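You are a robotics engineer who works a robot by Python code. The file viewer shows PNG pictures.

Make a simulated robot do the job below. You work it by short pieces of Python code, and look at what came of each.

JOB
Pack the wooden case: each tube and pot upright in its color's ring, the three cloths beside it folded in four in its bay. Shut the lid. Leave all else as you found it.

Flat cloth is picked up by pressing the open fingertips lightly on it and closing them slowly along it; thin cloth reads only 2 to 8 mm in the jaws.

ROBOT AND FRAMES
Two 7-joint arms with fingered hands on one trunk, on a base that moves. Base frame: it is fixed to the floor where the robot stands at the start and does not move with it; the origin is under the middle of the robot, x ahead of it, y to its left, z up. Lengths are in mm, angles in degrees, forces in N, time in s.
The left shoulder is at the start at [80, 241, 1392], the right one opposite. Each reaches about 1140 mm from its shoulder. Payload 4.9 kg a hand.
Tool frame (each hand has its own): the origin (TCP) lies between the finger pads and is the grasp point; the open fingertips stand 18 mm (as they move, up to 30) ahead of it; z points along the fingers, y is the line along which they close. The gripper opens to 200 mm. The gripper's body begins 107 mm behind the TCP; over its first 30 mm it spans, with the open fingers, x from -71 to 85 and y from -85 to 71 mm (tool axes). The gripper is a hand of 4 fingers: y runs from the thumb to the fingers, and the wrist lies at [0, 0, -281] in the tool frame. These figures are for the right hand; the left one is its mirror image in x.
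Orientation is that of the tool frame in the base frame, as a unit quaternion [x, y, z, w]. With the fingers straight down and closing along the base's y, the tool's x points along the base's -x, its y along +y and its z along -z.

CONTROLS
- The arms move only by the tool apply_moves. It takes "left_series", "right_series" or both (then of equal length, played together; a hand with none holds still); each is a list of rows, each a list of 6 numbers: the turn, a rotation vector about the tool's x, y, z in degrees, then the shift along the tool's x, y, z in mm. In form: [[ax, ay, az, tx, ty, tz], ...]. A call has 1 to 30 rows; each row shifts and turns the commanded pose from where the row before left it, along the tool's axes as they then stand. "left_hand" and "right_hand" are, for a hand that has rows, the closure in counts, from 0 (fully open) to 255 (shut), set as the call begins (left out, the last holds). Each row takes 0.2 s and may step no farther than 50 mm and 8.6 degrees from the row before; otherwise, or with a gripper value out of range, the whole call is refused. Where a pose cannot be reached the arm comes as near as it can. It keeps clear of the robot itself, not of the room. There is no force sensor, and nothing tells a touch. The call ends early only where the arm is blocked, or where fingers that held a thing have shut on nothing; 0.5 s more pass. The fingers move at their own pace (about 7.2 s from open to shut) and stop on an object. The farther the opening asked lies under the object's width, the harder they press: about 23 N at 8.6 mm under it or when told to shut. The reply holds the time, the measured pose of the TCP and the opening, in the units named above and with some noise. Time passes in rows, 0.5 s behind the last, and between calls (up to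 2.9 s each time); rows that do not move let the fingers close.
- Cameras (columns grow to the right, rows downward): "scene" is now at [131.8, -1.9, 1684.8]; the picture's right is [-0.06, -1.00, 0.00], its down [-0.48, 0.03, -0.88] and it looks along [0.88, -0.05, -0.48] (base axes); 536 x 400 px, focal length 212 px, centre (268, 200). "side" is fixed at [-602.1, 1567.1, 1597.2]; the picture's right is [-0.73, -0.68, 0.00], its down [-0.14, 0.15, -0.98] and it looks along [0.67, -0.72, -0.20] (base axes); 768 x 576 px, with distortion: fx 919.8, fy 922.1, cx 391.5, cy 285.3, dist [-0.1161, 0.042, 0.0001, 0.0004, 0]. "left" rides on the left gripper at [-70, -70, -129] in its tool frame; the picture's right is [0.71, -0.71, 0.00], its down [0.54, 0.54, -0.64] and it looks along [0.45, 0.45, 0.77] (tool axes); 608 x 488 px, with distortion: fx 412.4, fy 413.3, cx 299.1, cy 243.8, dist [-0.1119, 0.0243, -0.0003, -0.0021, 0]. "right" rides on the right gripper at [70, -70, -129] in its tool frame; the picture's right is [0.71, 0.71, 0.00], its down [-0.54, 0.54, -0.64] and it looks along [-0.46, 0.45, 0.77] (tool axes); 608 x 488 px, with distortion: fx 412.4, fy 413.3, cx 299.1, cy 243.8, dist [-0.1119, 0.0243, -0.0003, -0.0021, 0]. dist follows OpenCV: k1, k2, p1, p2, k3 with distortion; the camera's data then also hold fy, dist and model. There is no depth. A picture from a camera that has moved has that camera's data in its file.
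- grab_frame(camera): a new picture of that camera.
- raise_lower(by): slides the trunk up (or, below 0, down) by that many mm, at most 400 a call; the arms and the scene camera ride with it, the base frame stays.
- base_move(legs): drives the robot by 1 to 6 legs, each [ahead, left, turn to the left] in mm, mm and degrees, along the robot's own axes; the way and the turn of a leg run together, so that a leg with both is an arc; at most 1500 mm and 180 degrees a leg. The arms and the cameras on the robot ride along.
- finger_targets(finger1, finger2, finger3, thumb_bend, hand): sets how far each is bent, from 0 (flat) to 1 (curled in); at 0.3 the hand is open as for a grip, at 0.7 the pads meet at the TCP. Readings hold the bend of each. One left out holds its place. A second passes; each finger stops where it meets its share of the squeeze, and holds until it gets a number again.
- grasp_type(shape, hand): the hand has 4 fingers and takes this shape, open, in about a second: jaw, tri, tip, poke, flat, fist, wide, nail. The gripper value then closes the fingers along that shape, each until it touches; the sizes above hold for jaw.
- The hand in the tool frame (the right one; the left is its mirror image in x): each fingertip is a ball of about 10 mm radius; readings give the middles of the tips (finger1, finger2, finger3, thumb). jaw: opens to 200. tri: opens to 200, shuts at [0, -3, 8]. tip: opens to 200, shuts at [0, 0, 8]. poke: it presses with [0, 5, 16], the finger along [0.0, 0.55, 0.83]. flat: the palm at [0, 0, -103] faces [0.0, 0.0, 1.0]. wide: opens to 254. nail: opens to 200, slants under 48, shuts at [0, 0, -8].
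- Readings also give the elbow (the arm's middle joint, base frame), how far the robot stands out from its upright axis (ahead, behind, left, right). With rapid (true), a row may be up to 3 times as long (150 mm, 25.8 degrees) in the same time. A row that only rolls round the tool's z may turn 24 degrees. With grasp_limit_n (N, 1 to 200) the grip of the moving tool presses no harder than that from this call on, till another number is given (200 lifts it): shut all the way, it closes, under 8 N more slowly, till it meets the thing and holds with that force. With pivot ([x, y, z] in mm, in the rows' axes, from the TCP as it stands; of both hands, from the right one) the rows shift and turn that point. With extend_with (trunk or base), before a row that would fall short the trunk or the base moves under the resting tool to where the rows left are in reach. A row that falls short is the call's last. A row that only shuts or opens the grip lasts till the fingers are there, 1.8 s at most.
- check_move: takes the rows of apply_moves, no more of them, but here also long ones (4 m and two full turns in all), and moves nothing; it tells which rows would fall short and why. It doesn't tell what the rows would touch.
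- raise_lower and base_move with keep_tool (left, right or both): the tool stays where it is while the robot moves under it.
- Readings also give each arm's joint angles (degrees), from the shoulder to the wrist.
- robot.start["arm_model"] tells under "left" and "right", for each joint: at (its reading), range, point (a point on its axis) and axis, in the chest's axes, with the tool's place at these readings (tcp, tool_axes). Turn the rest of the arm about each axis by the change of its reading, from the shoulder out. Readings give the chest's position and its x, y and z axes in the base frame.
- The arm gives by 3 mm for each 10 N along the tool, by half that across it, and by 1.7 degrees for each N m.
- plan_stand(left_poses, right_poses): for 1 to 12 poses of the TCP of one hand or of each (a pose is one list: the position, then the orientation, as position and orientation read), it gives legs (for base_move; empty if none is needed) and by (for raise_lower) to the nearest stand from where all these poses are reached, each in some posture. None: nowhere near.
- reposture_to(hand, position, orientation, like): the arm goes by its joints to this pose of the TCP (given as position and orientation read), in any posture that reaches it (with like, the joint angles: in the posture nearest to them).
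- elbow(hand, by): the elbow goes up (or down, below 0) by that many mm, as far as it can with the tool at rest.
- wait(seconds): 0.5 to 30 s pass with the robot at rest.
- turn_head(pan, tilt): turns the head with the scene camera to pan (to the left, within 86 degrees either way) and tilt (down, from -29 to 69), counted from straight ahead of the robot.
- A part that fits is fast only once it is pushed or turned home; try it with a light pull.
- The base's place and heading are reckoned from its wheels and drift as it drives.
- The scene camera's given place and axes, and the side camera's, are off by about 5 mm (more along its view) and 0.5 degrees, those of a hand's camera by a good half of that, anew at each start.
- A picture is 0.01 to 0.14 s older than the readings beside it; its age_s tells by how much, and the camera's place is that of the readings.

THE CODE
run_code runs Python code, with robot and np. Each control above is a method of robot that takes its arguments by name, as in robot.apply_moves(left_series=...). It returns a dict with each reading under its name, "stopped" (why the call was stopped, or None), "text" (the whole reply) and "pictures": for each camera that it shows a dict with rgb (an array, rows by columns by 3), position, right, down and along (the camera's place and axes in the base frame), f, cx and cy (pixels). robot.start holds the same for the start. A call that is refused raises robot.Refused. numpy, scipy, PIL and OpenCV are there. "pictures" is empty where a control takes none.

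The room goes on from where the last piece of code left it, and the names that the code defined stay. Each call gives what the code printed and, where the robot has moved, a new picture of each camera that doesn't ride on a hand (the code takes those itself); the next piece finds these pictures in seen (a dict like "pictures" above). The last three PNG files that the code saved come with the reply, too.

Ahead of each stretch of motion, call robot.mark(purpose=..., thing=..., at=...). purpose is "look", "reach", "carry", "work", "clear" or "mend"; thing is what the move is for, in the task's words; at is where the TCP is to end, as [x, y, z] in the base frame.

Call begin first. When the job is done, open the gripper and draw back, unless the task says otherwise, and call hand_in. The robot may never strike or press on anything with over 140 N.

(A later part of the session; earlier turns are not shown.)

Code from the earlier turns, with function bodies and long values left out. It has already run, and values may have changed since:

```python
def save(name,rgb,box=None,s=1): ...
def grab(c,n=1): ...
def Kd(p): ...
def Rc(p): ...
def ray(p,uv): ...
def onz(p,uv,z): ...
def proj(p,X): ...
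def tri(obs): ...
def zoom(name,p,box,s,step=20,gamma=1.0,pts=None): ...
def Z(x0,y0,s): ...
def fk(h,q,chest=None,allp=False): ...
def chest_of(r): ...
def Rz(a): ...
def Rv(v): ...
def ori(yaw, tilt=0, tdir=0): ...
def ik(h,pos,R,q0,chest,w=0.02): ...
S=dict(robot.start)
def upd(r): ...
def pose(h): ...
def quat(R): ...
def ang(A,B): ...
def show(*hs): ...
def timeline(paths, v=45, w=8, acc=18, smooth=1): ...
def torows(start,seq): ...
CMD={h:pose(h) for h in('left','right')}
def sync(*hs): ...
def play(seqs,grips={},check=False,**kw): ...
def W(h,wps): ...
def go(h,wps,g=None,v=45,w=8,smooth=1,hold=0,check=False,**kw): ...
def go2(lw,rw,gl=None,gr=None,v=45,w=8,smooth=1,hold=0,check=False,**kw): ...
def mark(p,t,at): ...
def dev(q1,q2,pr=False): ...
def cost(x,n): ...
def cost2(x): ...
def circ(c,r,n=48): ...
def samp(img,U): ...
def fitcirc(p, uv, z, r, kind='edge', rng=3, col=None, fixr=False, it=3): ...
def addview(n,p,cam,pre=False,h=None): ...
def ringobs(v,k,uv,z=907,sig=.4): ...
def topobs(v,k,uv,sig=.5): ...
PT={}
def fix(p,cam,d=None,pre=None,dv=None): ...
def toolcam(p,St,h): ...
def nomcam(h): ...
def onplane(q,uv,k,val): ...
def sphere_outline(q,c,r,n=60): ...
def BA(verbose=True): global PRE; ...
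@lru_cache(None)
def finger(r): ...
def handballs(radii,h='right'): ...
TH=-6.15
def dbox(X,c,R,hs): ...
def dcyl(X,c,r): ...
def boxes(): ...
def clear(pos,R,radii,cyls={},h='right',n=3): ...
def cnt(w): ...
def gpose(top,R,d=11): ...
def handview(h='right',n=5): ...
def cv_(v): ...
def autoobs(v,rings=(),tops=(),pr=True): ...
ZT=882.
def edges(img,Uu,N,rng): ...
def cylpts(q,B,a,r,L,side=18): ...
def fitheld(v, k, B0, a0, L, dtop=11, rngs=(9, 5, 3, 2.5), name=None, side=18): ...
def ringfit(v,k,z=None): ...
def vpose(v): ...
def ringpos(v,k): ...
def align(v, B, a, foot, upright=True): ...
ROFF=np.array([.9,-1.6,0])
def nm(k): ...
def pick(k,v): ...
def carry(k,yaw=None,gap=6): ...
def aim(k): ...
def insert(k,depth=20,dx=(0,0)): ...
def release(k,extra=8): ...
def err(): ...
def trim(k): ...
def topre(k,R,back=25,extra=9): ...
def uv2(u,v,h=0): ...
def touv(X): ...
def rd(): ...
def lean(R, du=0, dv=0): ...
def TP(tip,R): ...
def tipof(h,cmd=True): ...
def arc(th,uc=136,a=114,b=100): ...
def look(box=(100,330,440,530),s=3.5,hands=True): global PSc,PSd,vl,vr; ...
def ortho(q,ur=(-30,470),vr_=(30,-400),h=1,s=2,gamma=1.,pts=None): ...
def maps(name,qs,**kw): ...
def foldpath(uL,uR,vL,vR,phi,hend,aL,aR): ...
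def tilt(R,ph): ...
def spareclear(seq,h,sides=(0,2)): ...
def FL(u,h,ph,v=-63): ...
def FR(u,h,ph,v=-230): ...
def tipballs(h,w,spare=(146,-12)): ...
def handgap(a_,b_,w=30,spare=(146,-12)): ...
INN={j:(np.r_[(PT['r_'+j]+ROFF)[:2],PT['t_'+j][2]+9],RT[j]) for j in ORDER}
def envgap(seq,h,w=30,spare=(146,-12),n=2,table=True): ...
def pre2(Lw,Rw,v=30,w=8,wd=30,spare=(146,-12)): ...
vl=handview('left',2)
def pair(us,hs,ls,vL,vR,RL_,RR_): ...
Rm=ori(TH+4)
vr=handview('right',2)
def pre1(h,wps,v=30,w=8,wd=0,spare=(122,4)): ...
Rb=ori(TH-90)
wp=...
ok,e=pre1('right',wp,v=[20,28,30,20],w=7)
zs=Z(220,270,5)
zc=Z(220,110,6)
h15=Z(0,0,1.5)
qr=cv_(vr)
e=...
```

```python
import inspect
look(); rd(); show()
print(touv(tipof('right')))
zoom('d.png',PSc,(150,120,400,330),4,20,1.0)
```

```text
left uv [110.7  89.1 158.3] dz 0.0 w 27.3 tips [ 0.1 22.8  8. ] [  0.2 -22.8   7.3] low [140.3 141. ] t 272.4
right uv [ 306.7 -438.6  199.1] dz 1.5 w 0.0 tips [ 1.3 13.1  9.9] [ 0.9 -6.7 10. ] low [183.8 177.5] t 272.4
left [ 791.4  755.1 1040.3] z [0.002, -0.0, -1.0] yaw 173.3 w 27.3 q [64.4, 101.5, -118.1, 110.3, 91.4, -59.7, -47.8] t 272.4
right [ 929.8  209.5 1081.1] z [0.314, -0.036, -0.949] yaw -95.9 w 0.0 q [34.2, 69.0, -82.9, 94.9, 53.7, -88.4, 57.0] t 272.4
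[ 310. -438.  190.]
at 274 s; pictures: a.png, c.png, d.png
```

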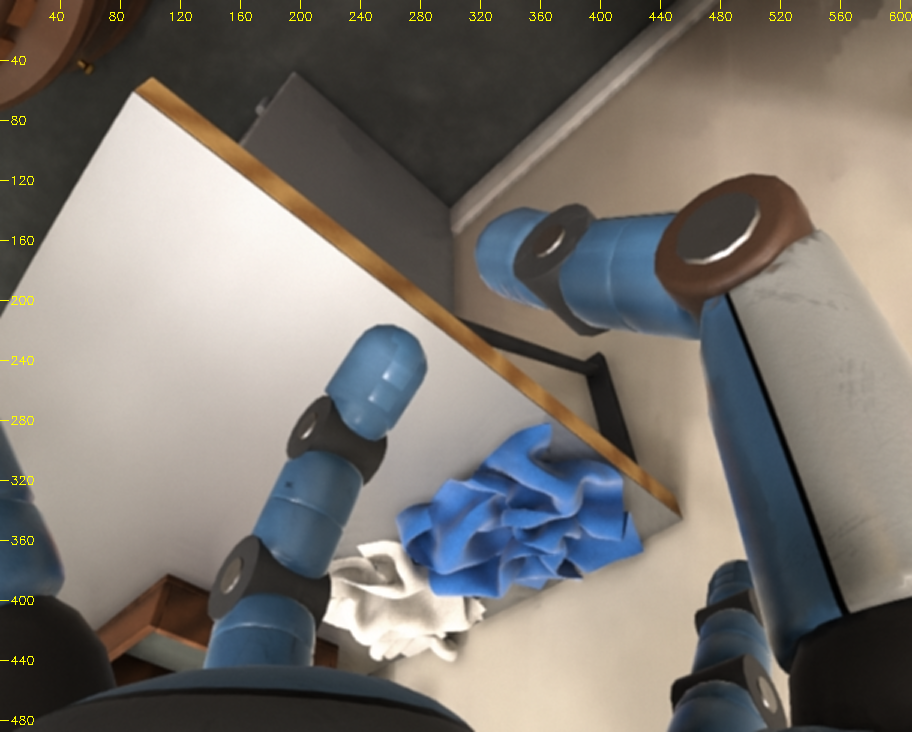

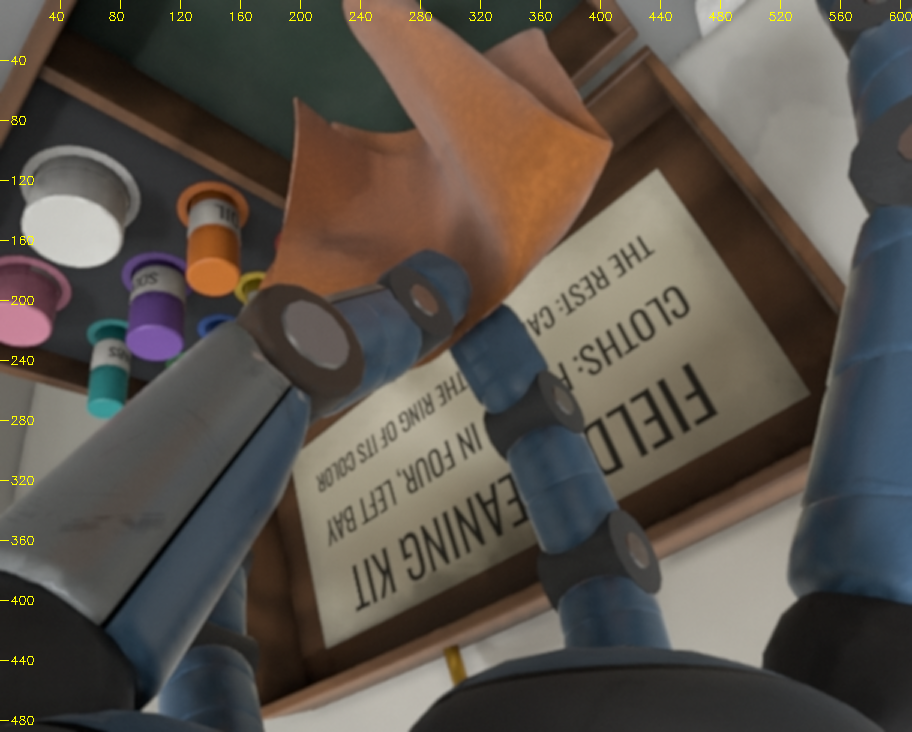

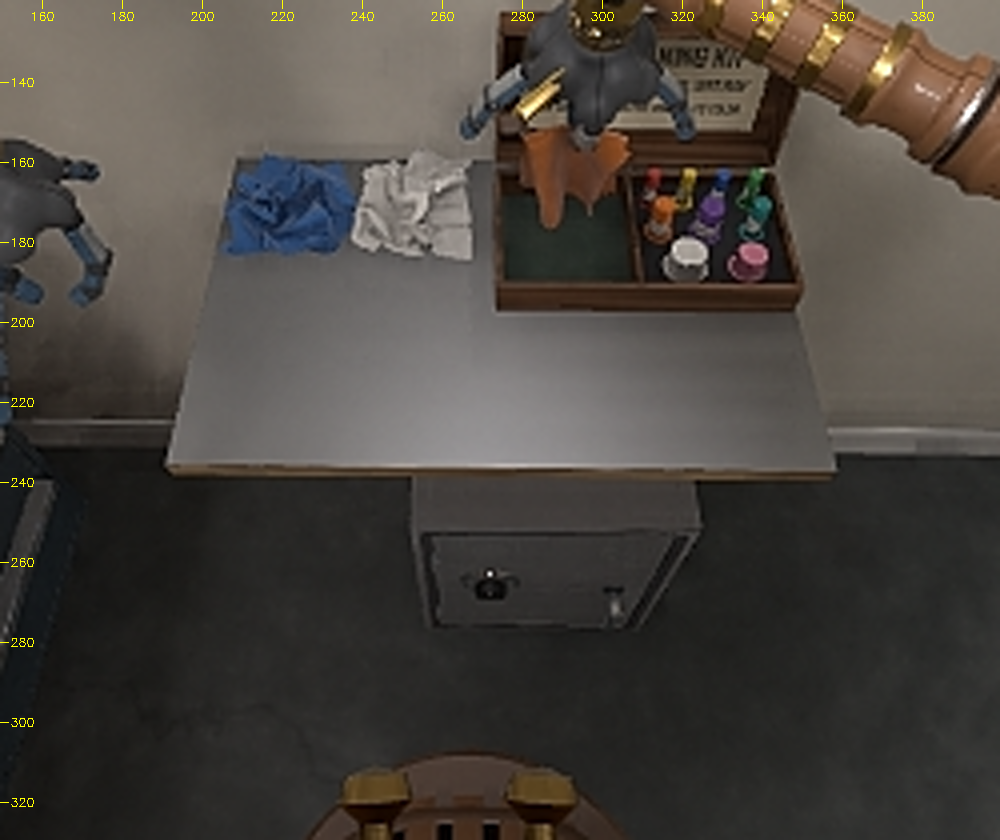

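View b.png

```text
The path b.png is not an absolute path, it should start with `/`. Maybe you meant /b.png?
```

```python
look(hands=False)
def PB(u,v,h,t): return TP(uv2(u,v,h),tilt(Rb,t))
path=[PB(360,-436,172,25),PB(366,-436,150,29),PB(352,-436,128,33),PB(325,-436,108,36),PB(290,-436,92,38),PB(255,-434,74,36)]
print(pre1('right',path,v=16,w=5,wd=0,spare=(116,6)))
print(S['right_fingertips'])
```

```text
15 hands 367.2 [('orange', 3.6), ('white', 7.5), ('front', 14.1)] ['every row is in reach']
(True, 3.6)
[[115.4, -0.2, 6.6], [1.3, 13.1, 9.9], [-116.1, 0.1, 6.2], [0.9, -6.7, 10.0]]
at 274 s; pictures: scene, side, b.png
```

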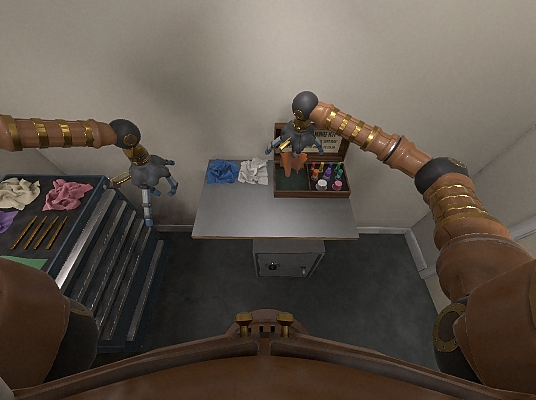

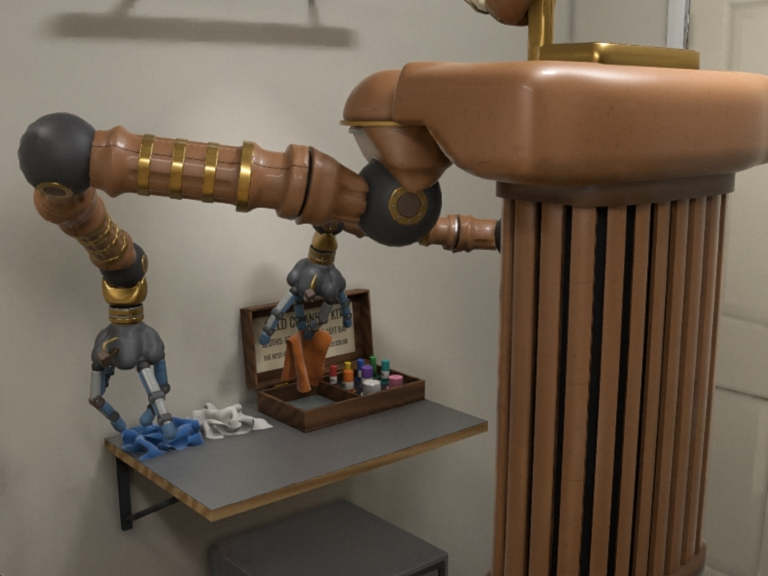

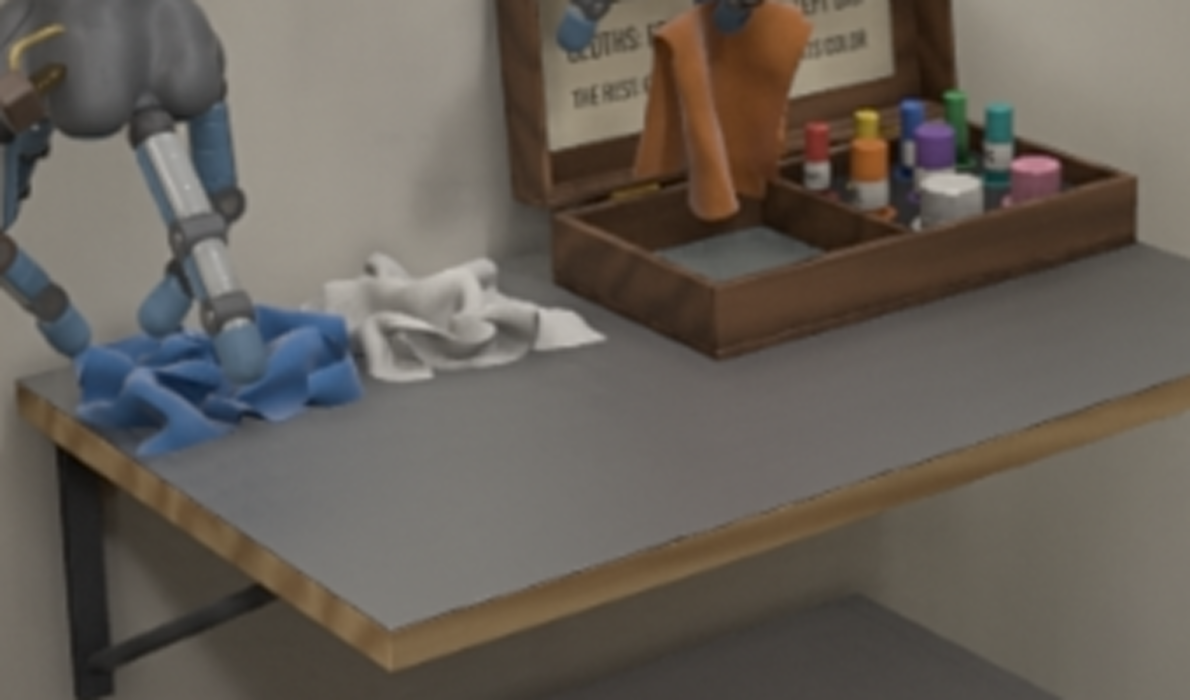

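```python
path=[PB(362,-434,174,25),PB(369,-434,148,29),PB(356,-434,128,33),PB(332,-434,112,36)]
ok,c=pre1('right',path,v=16,w=5,wd=0,spare=(116,6))
if ok and c>4:
    mark('carry','orange cloth',path[-1][0])
    r=go('right',path,v=16,w=5); rd(); look((180,300,400,450),5)
```

```text
10 hands 367.6 [('lidtop', 20.0), ('orange', 24.2), ('red', 25.1)] ['every row is in reach']
left uv [110.7  89.2 158.2] dz -0.1 w 27.3 tips [ 0.1 22.8  8. ] [  0.2 -22.8   7.3] low [140.2 140.9] t 277.0
right uv [ 326.9 -435.2  120.2] dz 1.7 w 0.0 tips [-0.5 12.9  9.9] [ 0.9 -6.7 10. ] low [109.8  98.2] t 277.0
at 277 s; pictures: scene, side, b.png, a.png, c.png
```

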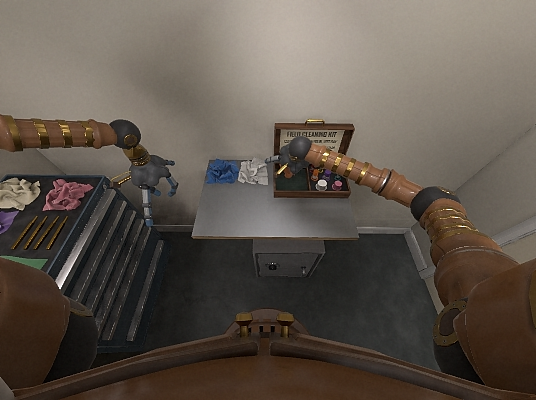

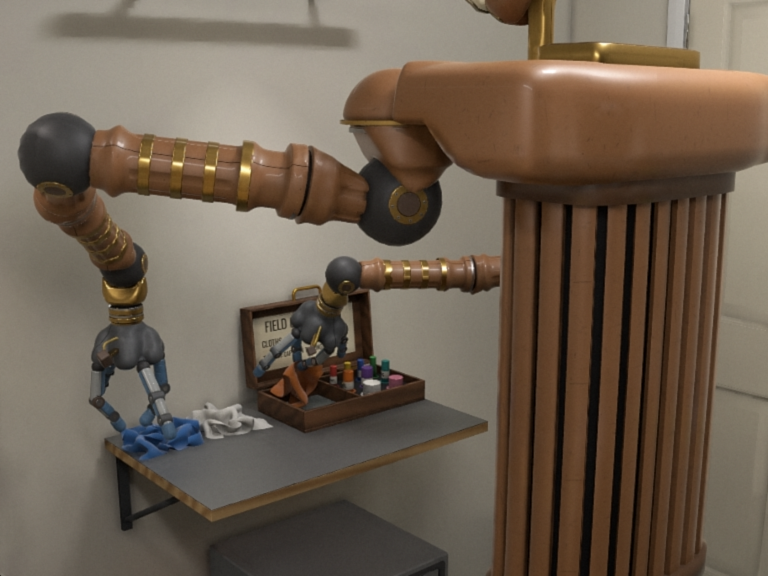

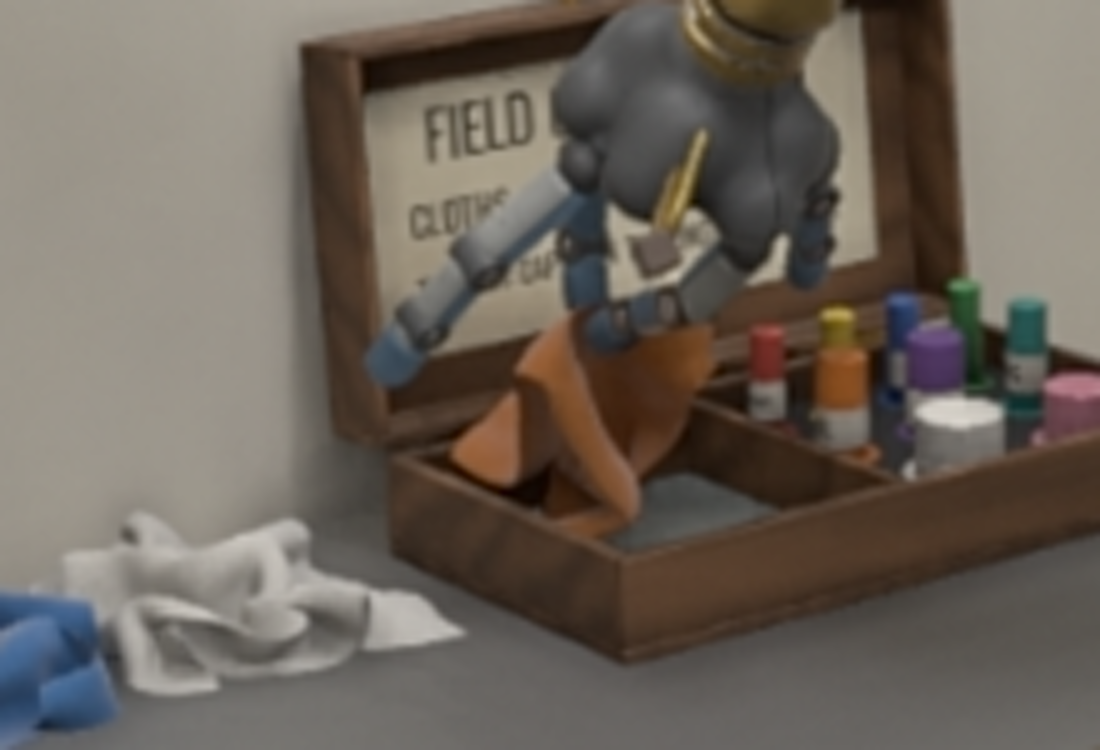

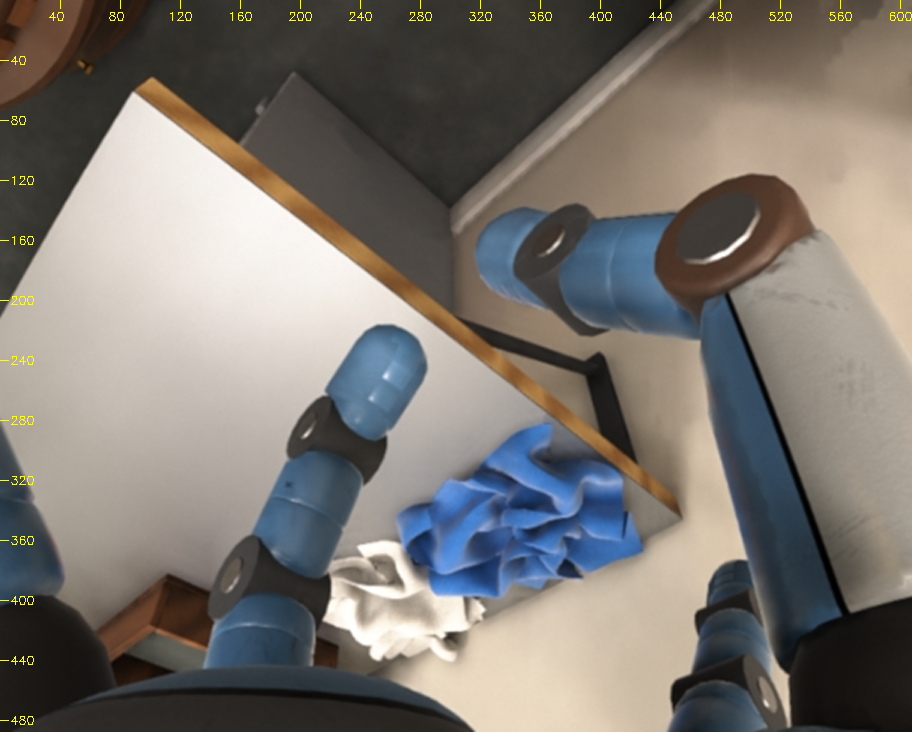

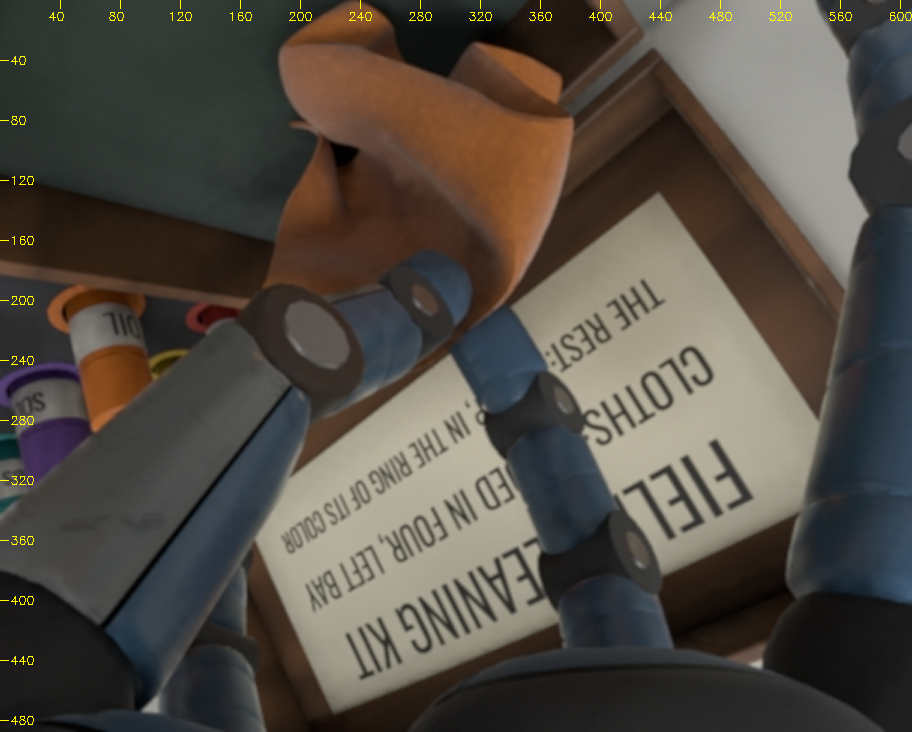

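```python
def PB(u,v,h,t,ro=0): return TP(uv2(u,v,h),lean(tilt(Rb,t),0,ro))
for ro in (0,6,10):
  for wp in [(305,-437,97,38),(275,-440,80,37),(255,-442,70,34),(243,-443,68,30),(243,-443,60,24)]:
    print(ro,wp,envgap([PB(*wp,ro)],'right',0,(116,6),3))
```

```text
0 (305, -437, 97, 38) [('orange', 6.9), ('red', 37.1), ('purple', 39.4)]
0 (275, -440, 80, 37) [('orange', 10.2), ('white', 13.7), ('front', 26.7)]
0 (255, -442, 70, 34) [('white', 0.5), ('front', 11.6), ('div', 22.1)]
0 (243, -443, 68, 30) [('white', -1.2), ('front', 9.3), ('div', 21.6)]
0 (243, -443, 60, 24) [('white', -7.5), ('front', 4.4), ('div', 17.2)]
6 (305, -437, 97, 38) [('orange', 19.0), ('left', 38.0), ('red', 42.4)]
6 (275, -440, 80, 37) [('orange', 14.0), ('left', 24.1), ('white', 24.9)]
6 (255, -442, 70, 34) [('front', 11.5), ('white', 12.5), ('left', 17.6)]
6 (243, -443, 68, 30) [('front', 9.3), ('white', 10.7), ('left', 16.0)]
6 (243, -443, 60, 24) [('white', 3.0), ('front', 4.4), ('left', 12.9)]
10 (305, -437, 97, 38) [('orange', 27.0), ('left', 31.4), ('red', 47.0)]
10 (275, -440, 80, 37) [('orange', 19.0), ('left', 19.2), ('front', 26.6)]
10 (255, -442, 70, 34) [('front', 11.5), ('left', 13.8), ('white', 20.6)]
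10 (243, -443, 68, 30) [('front', 9.3), ('left', 12.3), ('white', 18.8)]
10 (243, -443, 60, 24) [('front', 4.3), ('left', 10.3), ('white', 11.1)]
at 277 s; pictures: none, as the robot has not moved
```

```python
path=[PB(305,-437,96,38,5),PB(275,-440,79,37,8),PB(255,-442,70,34,8),PB(244,-443,67,31,8)]
ok,c=pre1('right',path,v=16,w=5,wd=0,spare=(116,6))
if ok and c>4:
    mark('carry','orange cloth',path[-1][0])
    r=go('right',path,v=16,w=5); rd(); look((180,300,400,450),5)
```

```text
8 hands 365.6 [('front', 8.0), ('orange', 11.5), ('white', 13.7)] ['every row is in reach']
left uv [110.8  89.2 158.3] dz 0.0 w 27.3 tips [ 0.1 22.8  8. ] [  0.2 -22.8   7.3] low [140.3 141. ] t 279.2
right uv [ 239.8 -442.8   75.6] dz 1.8 w 0.0 tips [-0.5 12.9  9.9] [ 0.9 -6.7 10. ] low [63.9 53.6] t 279.2
at 279 s; pictures: scene, side, b.png, a.png, c.png
```

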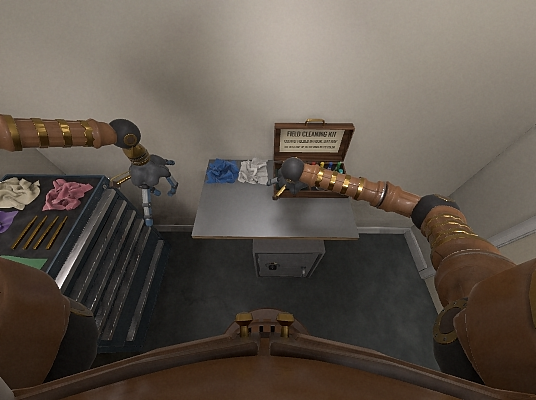

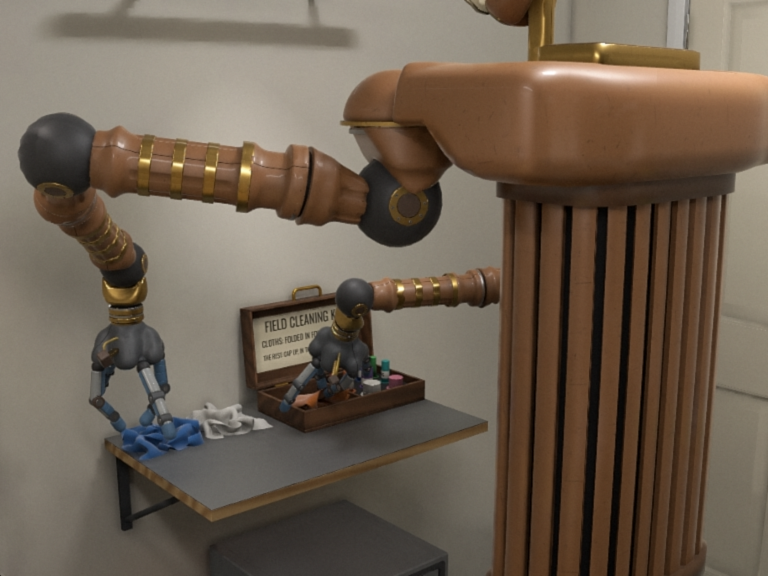

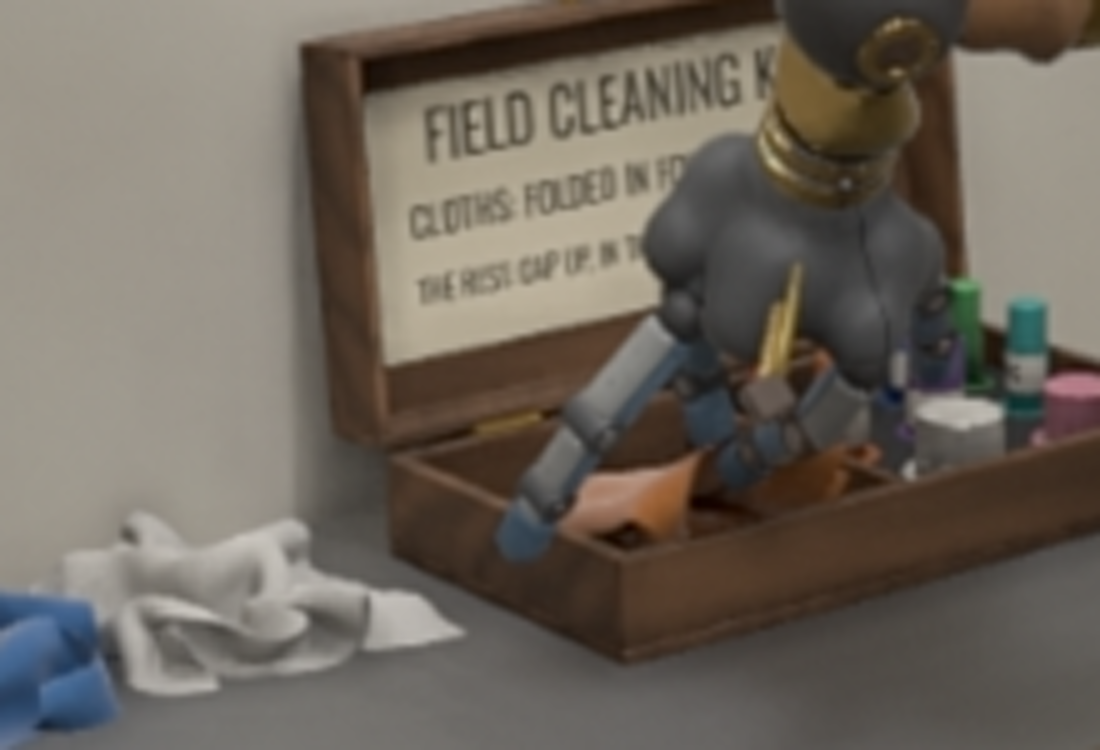

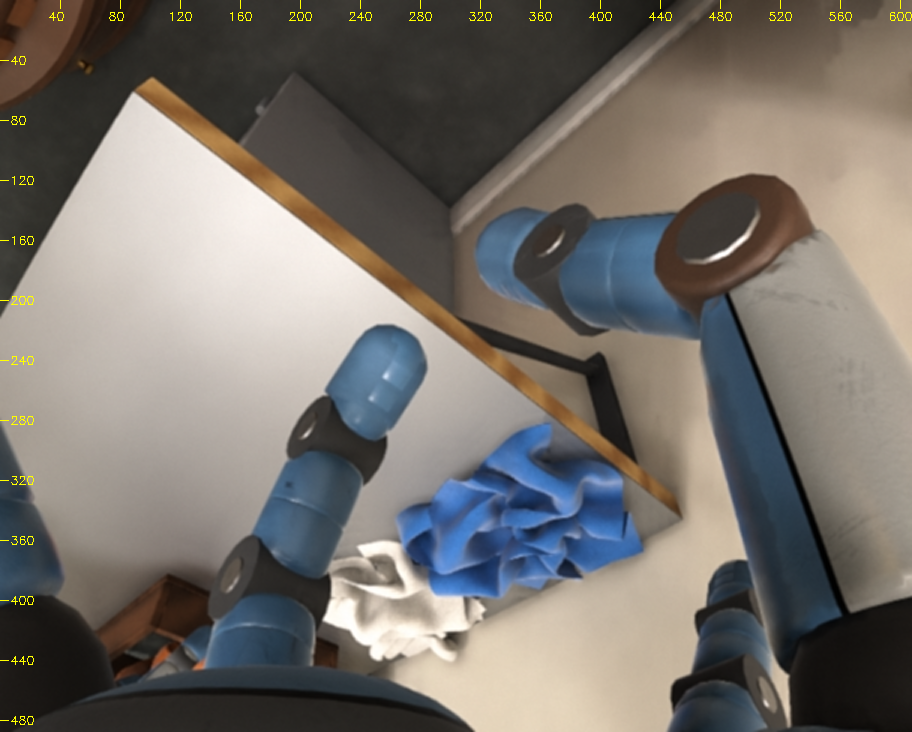

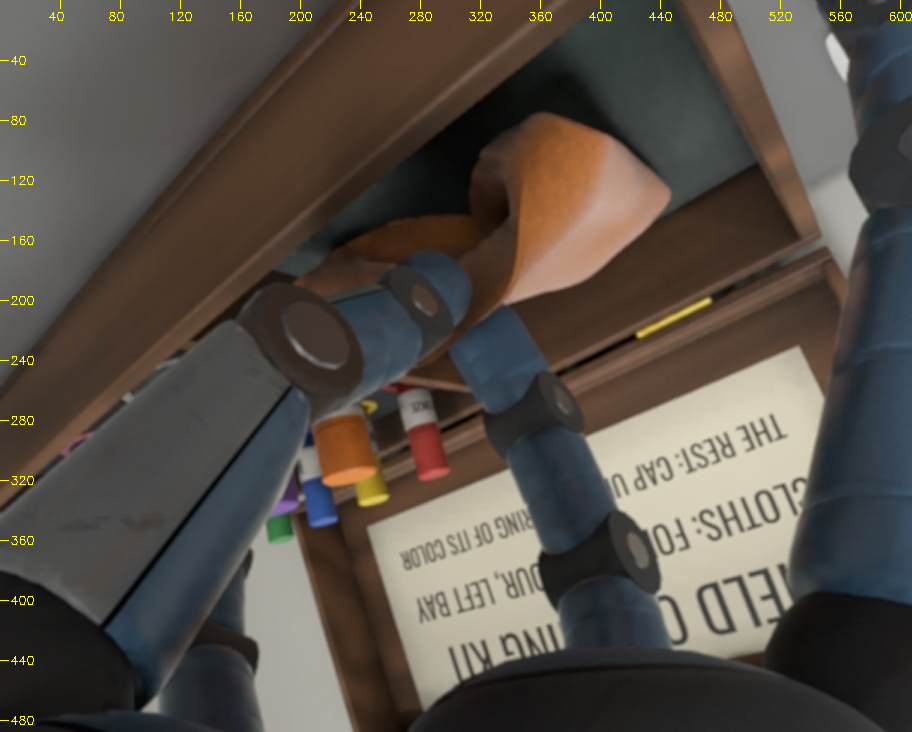

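```python
vr=handview('right',8); P=cv_(vr)
zoom('a.png',P,(170,40,480,270),4,20,.7)
zoom('b.png',fix(grab('side',10),'side'),(260,360,370,430),10,10,.7)
for nm,uv in dict(tipL=(445,130),knee=(362,77),sp=(336,201),inner=(315,110)).items():
    print(nm,[touv(onz(P,uv,ZT+h)).round(0) for h in (10,25,40,55)])
```

```text
tipL [array([ 367., -397.,   10.]), array([ 338., -393.,   25.]), array([ 309., -389.,   40.]), array([ 280., -386.,   55.])]
knee [array([ 276., -408.,   10.]), array([ 257., -403.,   25.]), array([ 239., -398.,   40.]), array([ 220., -393.,   55.])]
sp [array([ 376., -491.,   10.]), array([ 346., -477.,   25.]), array([ 315., -462.,   40.]), array([ 285., -447.,   55.])]
inner [array([ 275., -437.,   10.]), array([ 256., -428.,   25.]), array([ 238., -420.,   40.]), array([ 219., -411.,   55.])]
at 279 s; pictures: a.png, b.png
```

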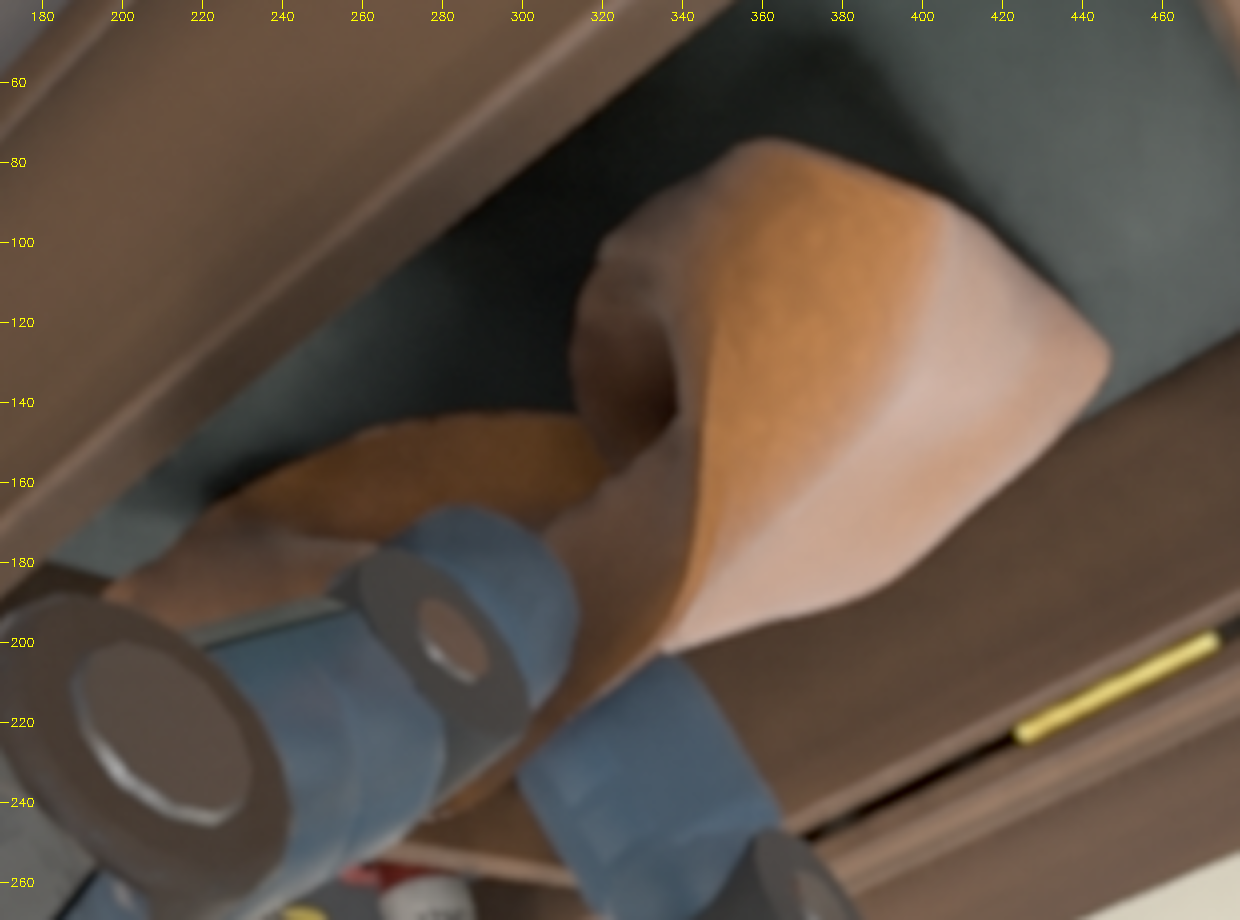

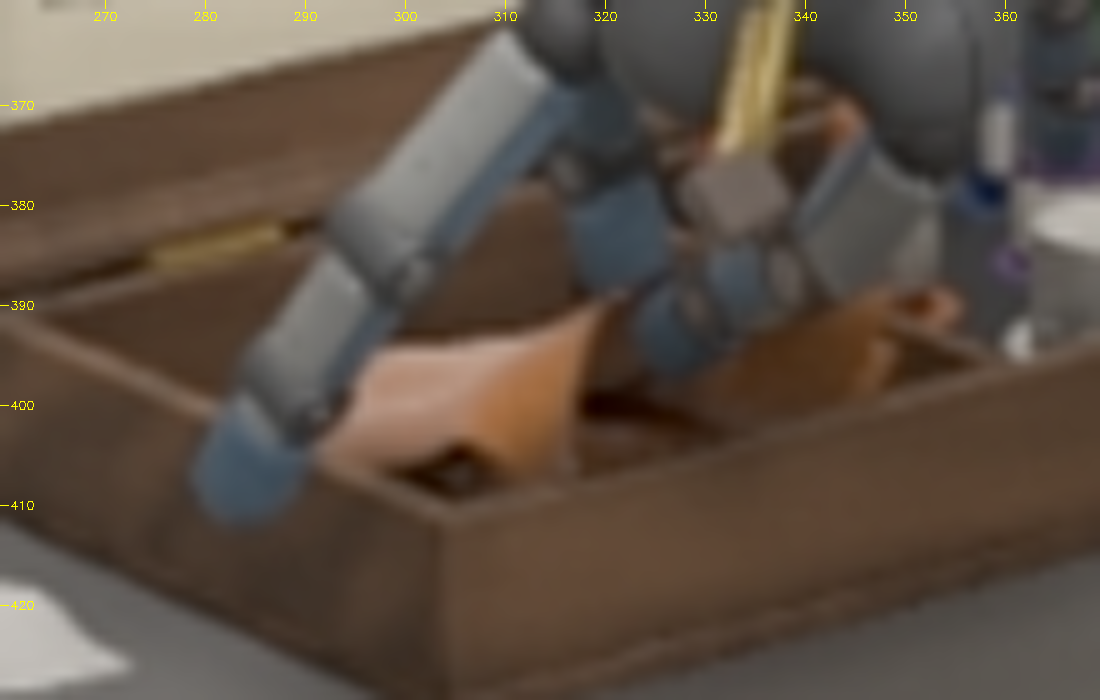

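```python
out=[PB(222,-442,88,30,5),PB(185,-440,130,26,0),PB(160,-440,172,22,0),PB(158,-440,150,20,0)]
print(pre1('right',out,v=22,w=5,wd=0,spare=(116,6)))
for wp in [(205,-440,98,15,0),(250,-441,78,12,6),(300,-442,76,10,10),(335,-443,76,8,10),(352,-443,76,8,10),(352,-443,76,4,10),(352,-443,76,0,10),(360,-443,76,8,10),(352,-443,66,6,15)]:
    print(wp,envgap([PB(*wp)],'right',0,(116,6),3),envgap([PB(*wp)],'right',28,(120,5),3))
print({k:(touv(c[0]).round(0),c[1:]) for k,c in INN.items()})
```

```text
9 hands 344.2 [('front', 13.3), ('left', 17.5), ('white', 19.1)] ['every row is in reach']
(True, 13.3)
(205, -440, 98, 15, 0) [('front', 37.3), ('white', 40.0), ('div', 44.5)] [('front', 38.1), ('white', 39.8), ('div', 47.1)]
(250, -441, 78, 12, 6) [('white', 20.8), ('left', 22.4), ('front', 28.4)] [('front', 18.8), ('white', 21.9), ('left', 26.1)]
(300, -442, 76, 10, 10) [('orange', 6.4), ('left', 16.1), ('purple', 37.0)] [('orange', 8.0), ('left', 20.0), ('purple', 34.3)]
(335, -443, 76, 8, 10) [('red', 11.0), ('orange', 12.3), ('left', 15.1)] [('red', 13.3), ('orange', 13.8), ('left', 19.1)]
(352, -443, 76, 8, 10) [('red', 4.7), ('left', 15.1), ('lidtop', 17.3)] [('red', 6.9), ('lidbot', 16.9), ('lidtop', 17.3)]
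(352, -443, 76, 4, 10) [('red', 4.7), ('lidtop', 6.4), ('left', 15.1)] [('lidtop', 6.4), ('red', 6.9), ('lidP', 12.7)]
(352, -443, 76, 0, 10) [('lidtop', -3.8), ('red', 4.7), ('lidL', 13.2)] [('lidtop', -3.8), ('red', 6.9), ('lidP', 8.1)]
(360, -443, 76, 8, 10) [('red', 4.6), ('lidtop', 9.4), ('left', 15.1)] [('red', 6.6), ('lidtop', 9.4), ('lidP', 9.6)]
(352, -443, 66, 6, 15) [('red', 4.5), ('left', 9.4), ('lidtop', 14.4)] [('red', 6.6), ('lidbot', 9.3), ('back', 11.0)]
{'green': (array([ 358., -675.,   82.]), (7.8,)), 'blue': (array([ 357., -633.,   80.]), (7.8,)), 'yellow': (array([ 357., -591.,   82.]), (7.8,)), 'red': (array([ 357., -550.,   82.]), (7.8,)), 'teal': (array([ 308., -672.,   84.]), (9.8,)), 'purple': (array([ 307., -614.,   78.]), (13.95,)), 'orange': (array([ 307., -556.,   80.]), (11.8,)), 'pink': (array([ 252., -657.,   59.]), (16.9,)), 'white': (array([ 251., -582.,   60.]), (20.9,))}
at 279 s; pictures: scene, side
```

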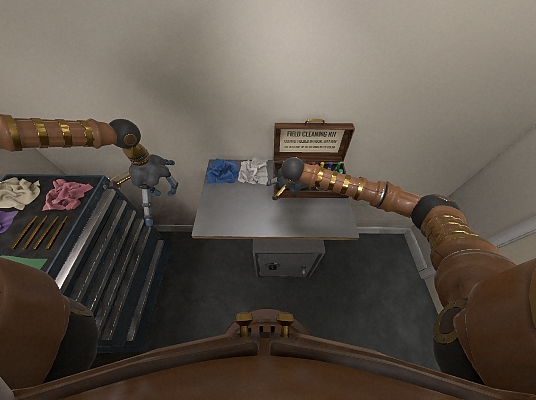

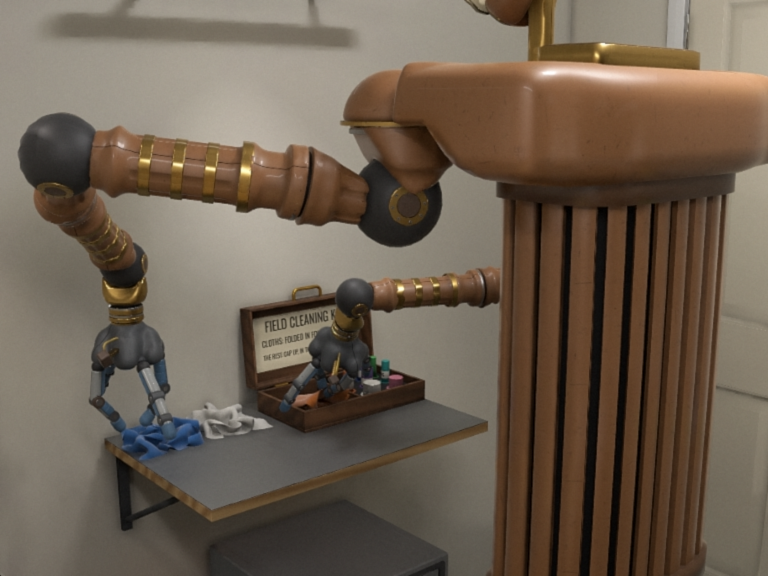

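```python
out=[PB(222,-442,88,30,5),PB(185,-440,128,26,0),PB(150,-440,165,22,0),PB(135,-440,155,20,0)]
ok,c=pre1('right',out,v=22,w=5,wd=0,spare=(116,6))
if ok and c>4:
    mark('mend','orange cloth',out[-1][0])
    r=go('right',out,v=22,w=5); rd(); look((220,300,440,470),5)
    zoom('a.png',PSc,(240,130,360,240),8,20,.9)
```

```text
8 hands 342.5 [('front', 13.9), ('left', 18.0), ('white', 19.8)] ['every row is in reach']
left uv [110.9  89.2 158.2] dz -0.1 w 27.3 tips [ 0.1 22.8  8. ] [  0.2 -22.8   7.3] low [140.2 140.9] t 281.4
right uv [ 131.9 -439.8  163.4] dz 0.9 w 0.0 tips [-0.5 12.9  9.9] [ 0.9 -6.7 10. ] low [148.6 141.7] t 281.4
at 283 s; pictures: scene, side, b.png, c.png, a.png
```

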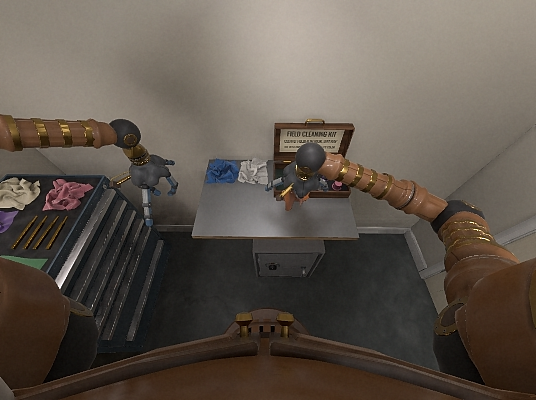

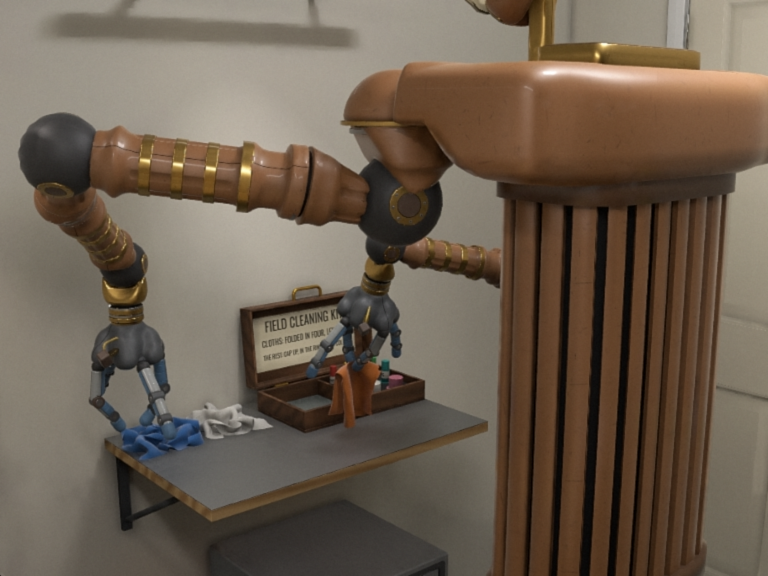

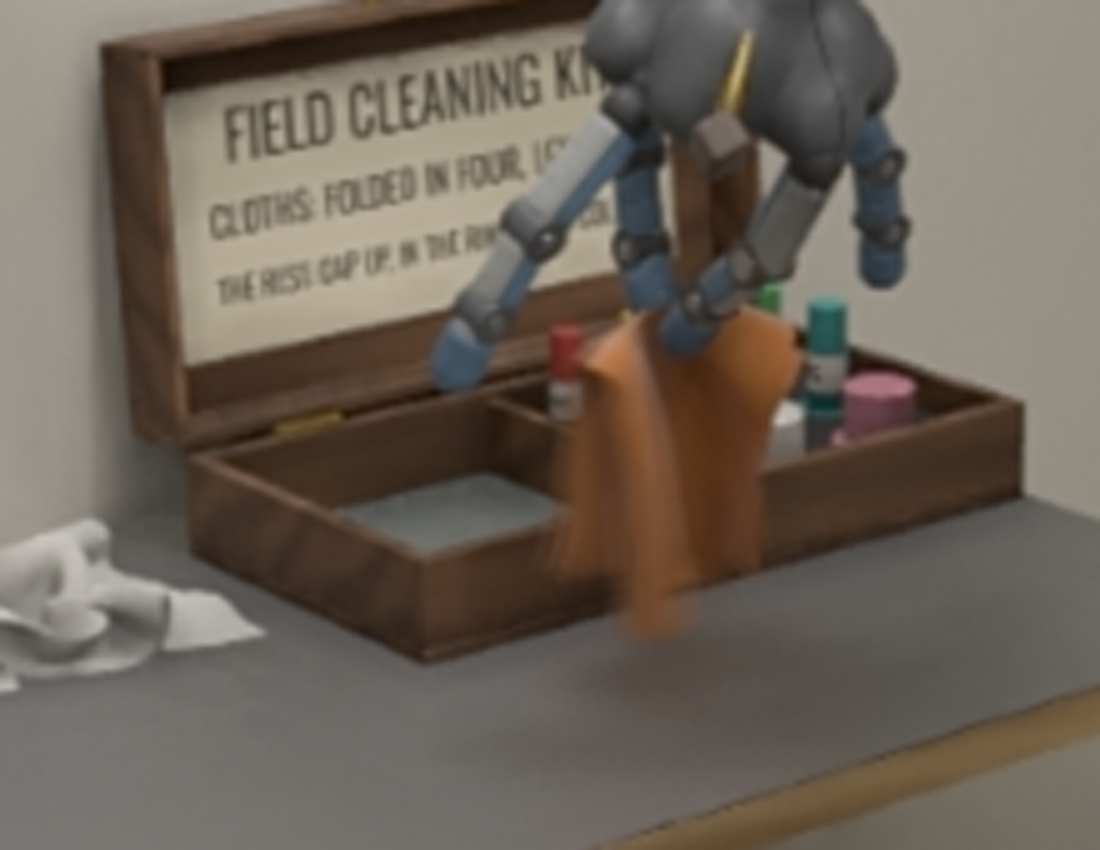

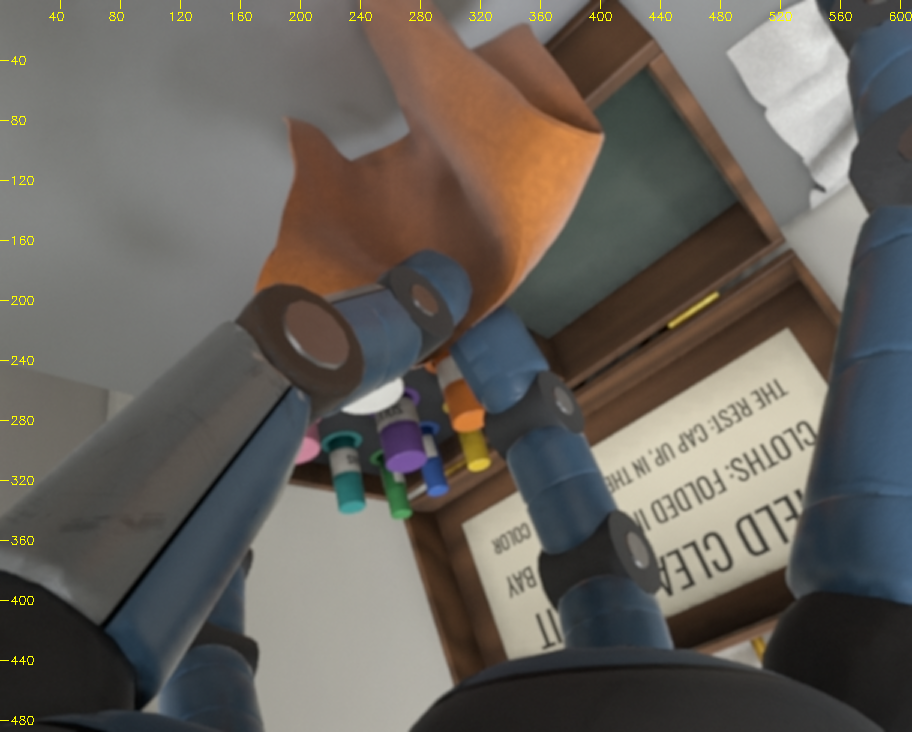

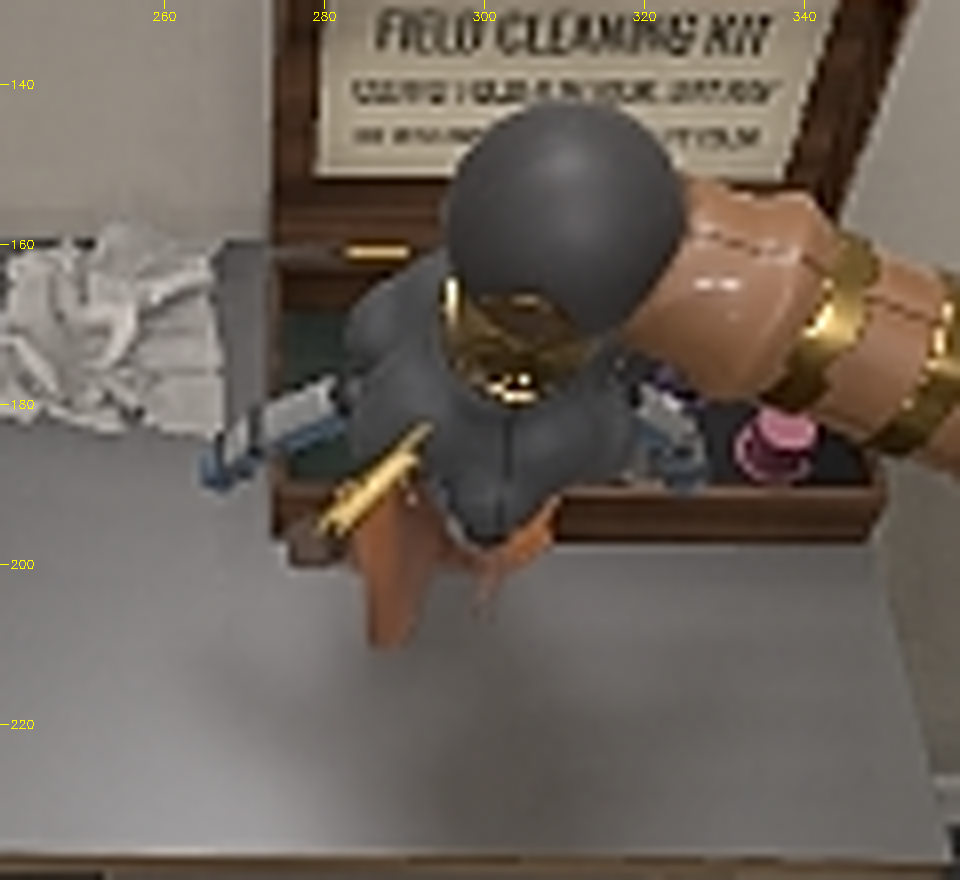

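```python
inn=[PB(165,-440,130,17,0),PB(205,-440,94,14,0),PB(250,-441,77,12,7),PB(295,-442,77,10,11)]
ok,c=pre1('right',inn,v=18,w=5,wd=0,spare=(116,6))
if ok and c>4:
    mark('carry','orange cloth',inn[-1][0])
    r=go('right',inn,v=18,w=5); rd(); look((220,300,440,470),5)
    zoom('a.png',PSc,(240,130,360,240),8,20,.9)
```

```text
12 hands 343.8 [('orange', 9.4), ('left', 15.4), ('white', 22.6)] ['every row is in reach']
left uv [110.7  89.1 158.3] dz 0.0 w 27.3 tips [ 0.1 22.8  8. ] [  0.2 -22.8   7.3] low [140.3 141. ] t 286.7
right uv [ 293.2 -441.4   87.2] dz 2.5 w 0.0 tips [-0.5 12.9  9.9] [ 0.9 -6.7 10. ] low [70.  66.2] t 286.7
at 287 s; pictures: scene, side, b.png, c.png, a.png
```

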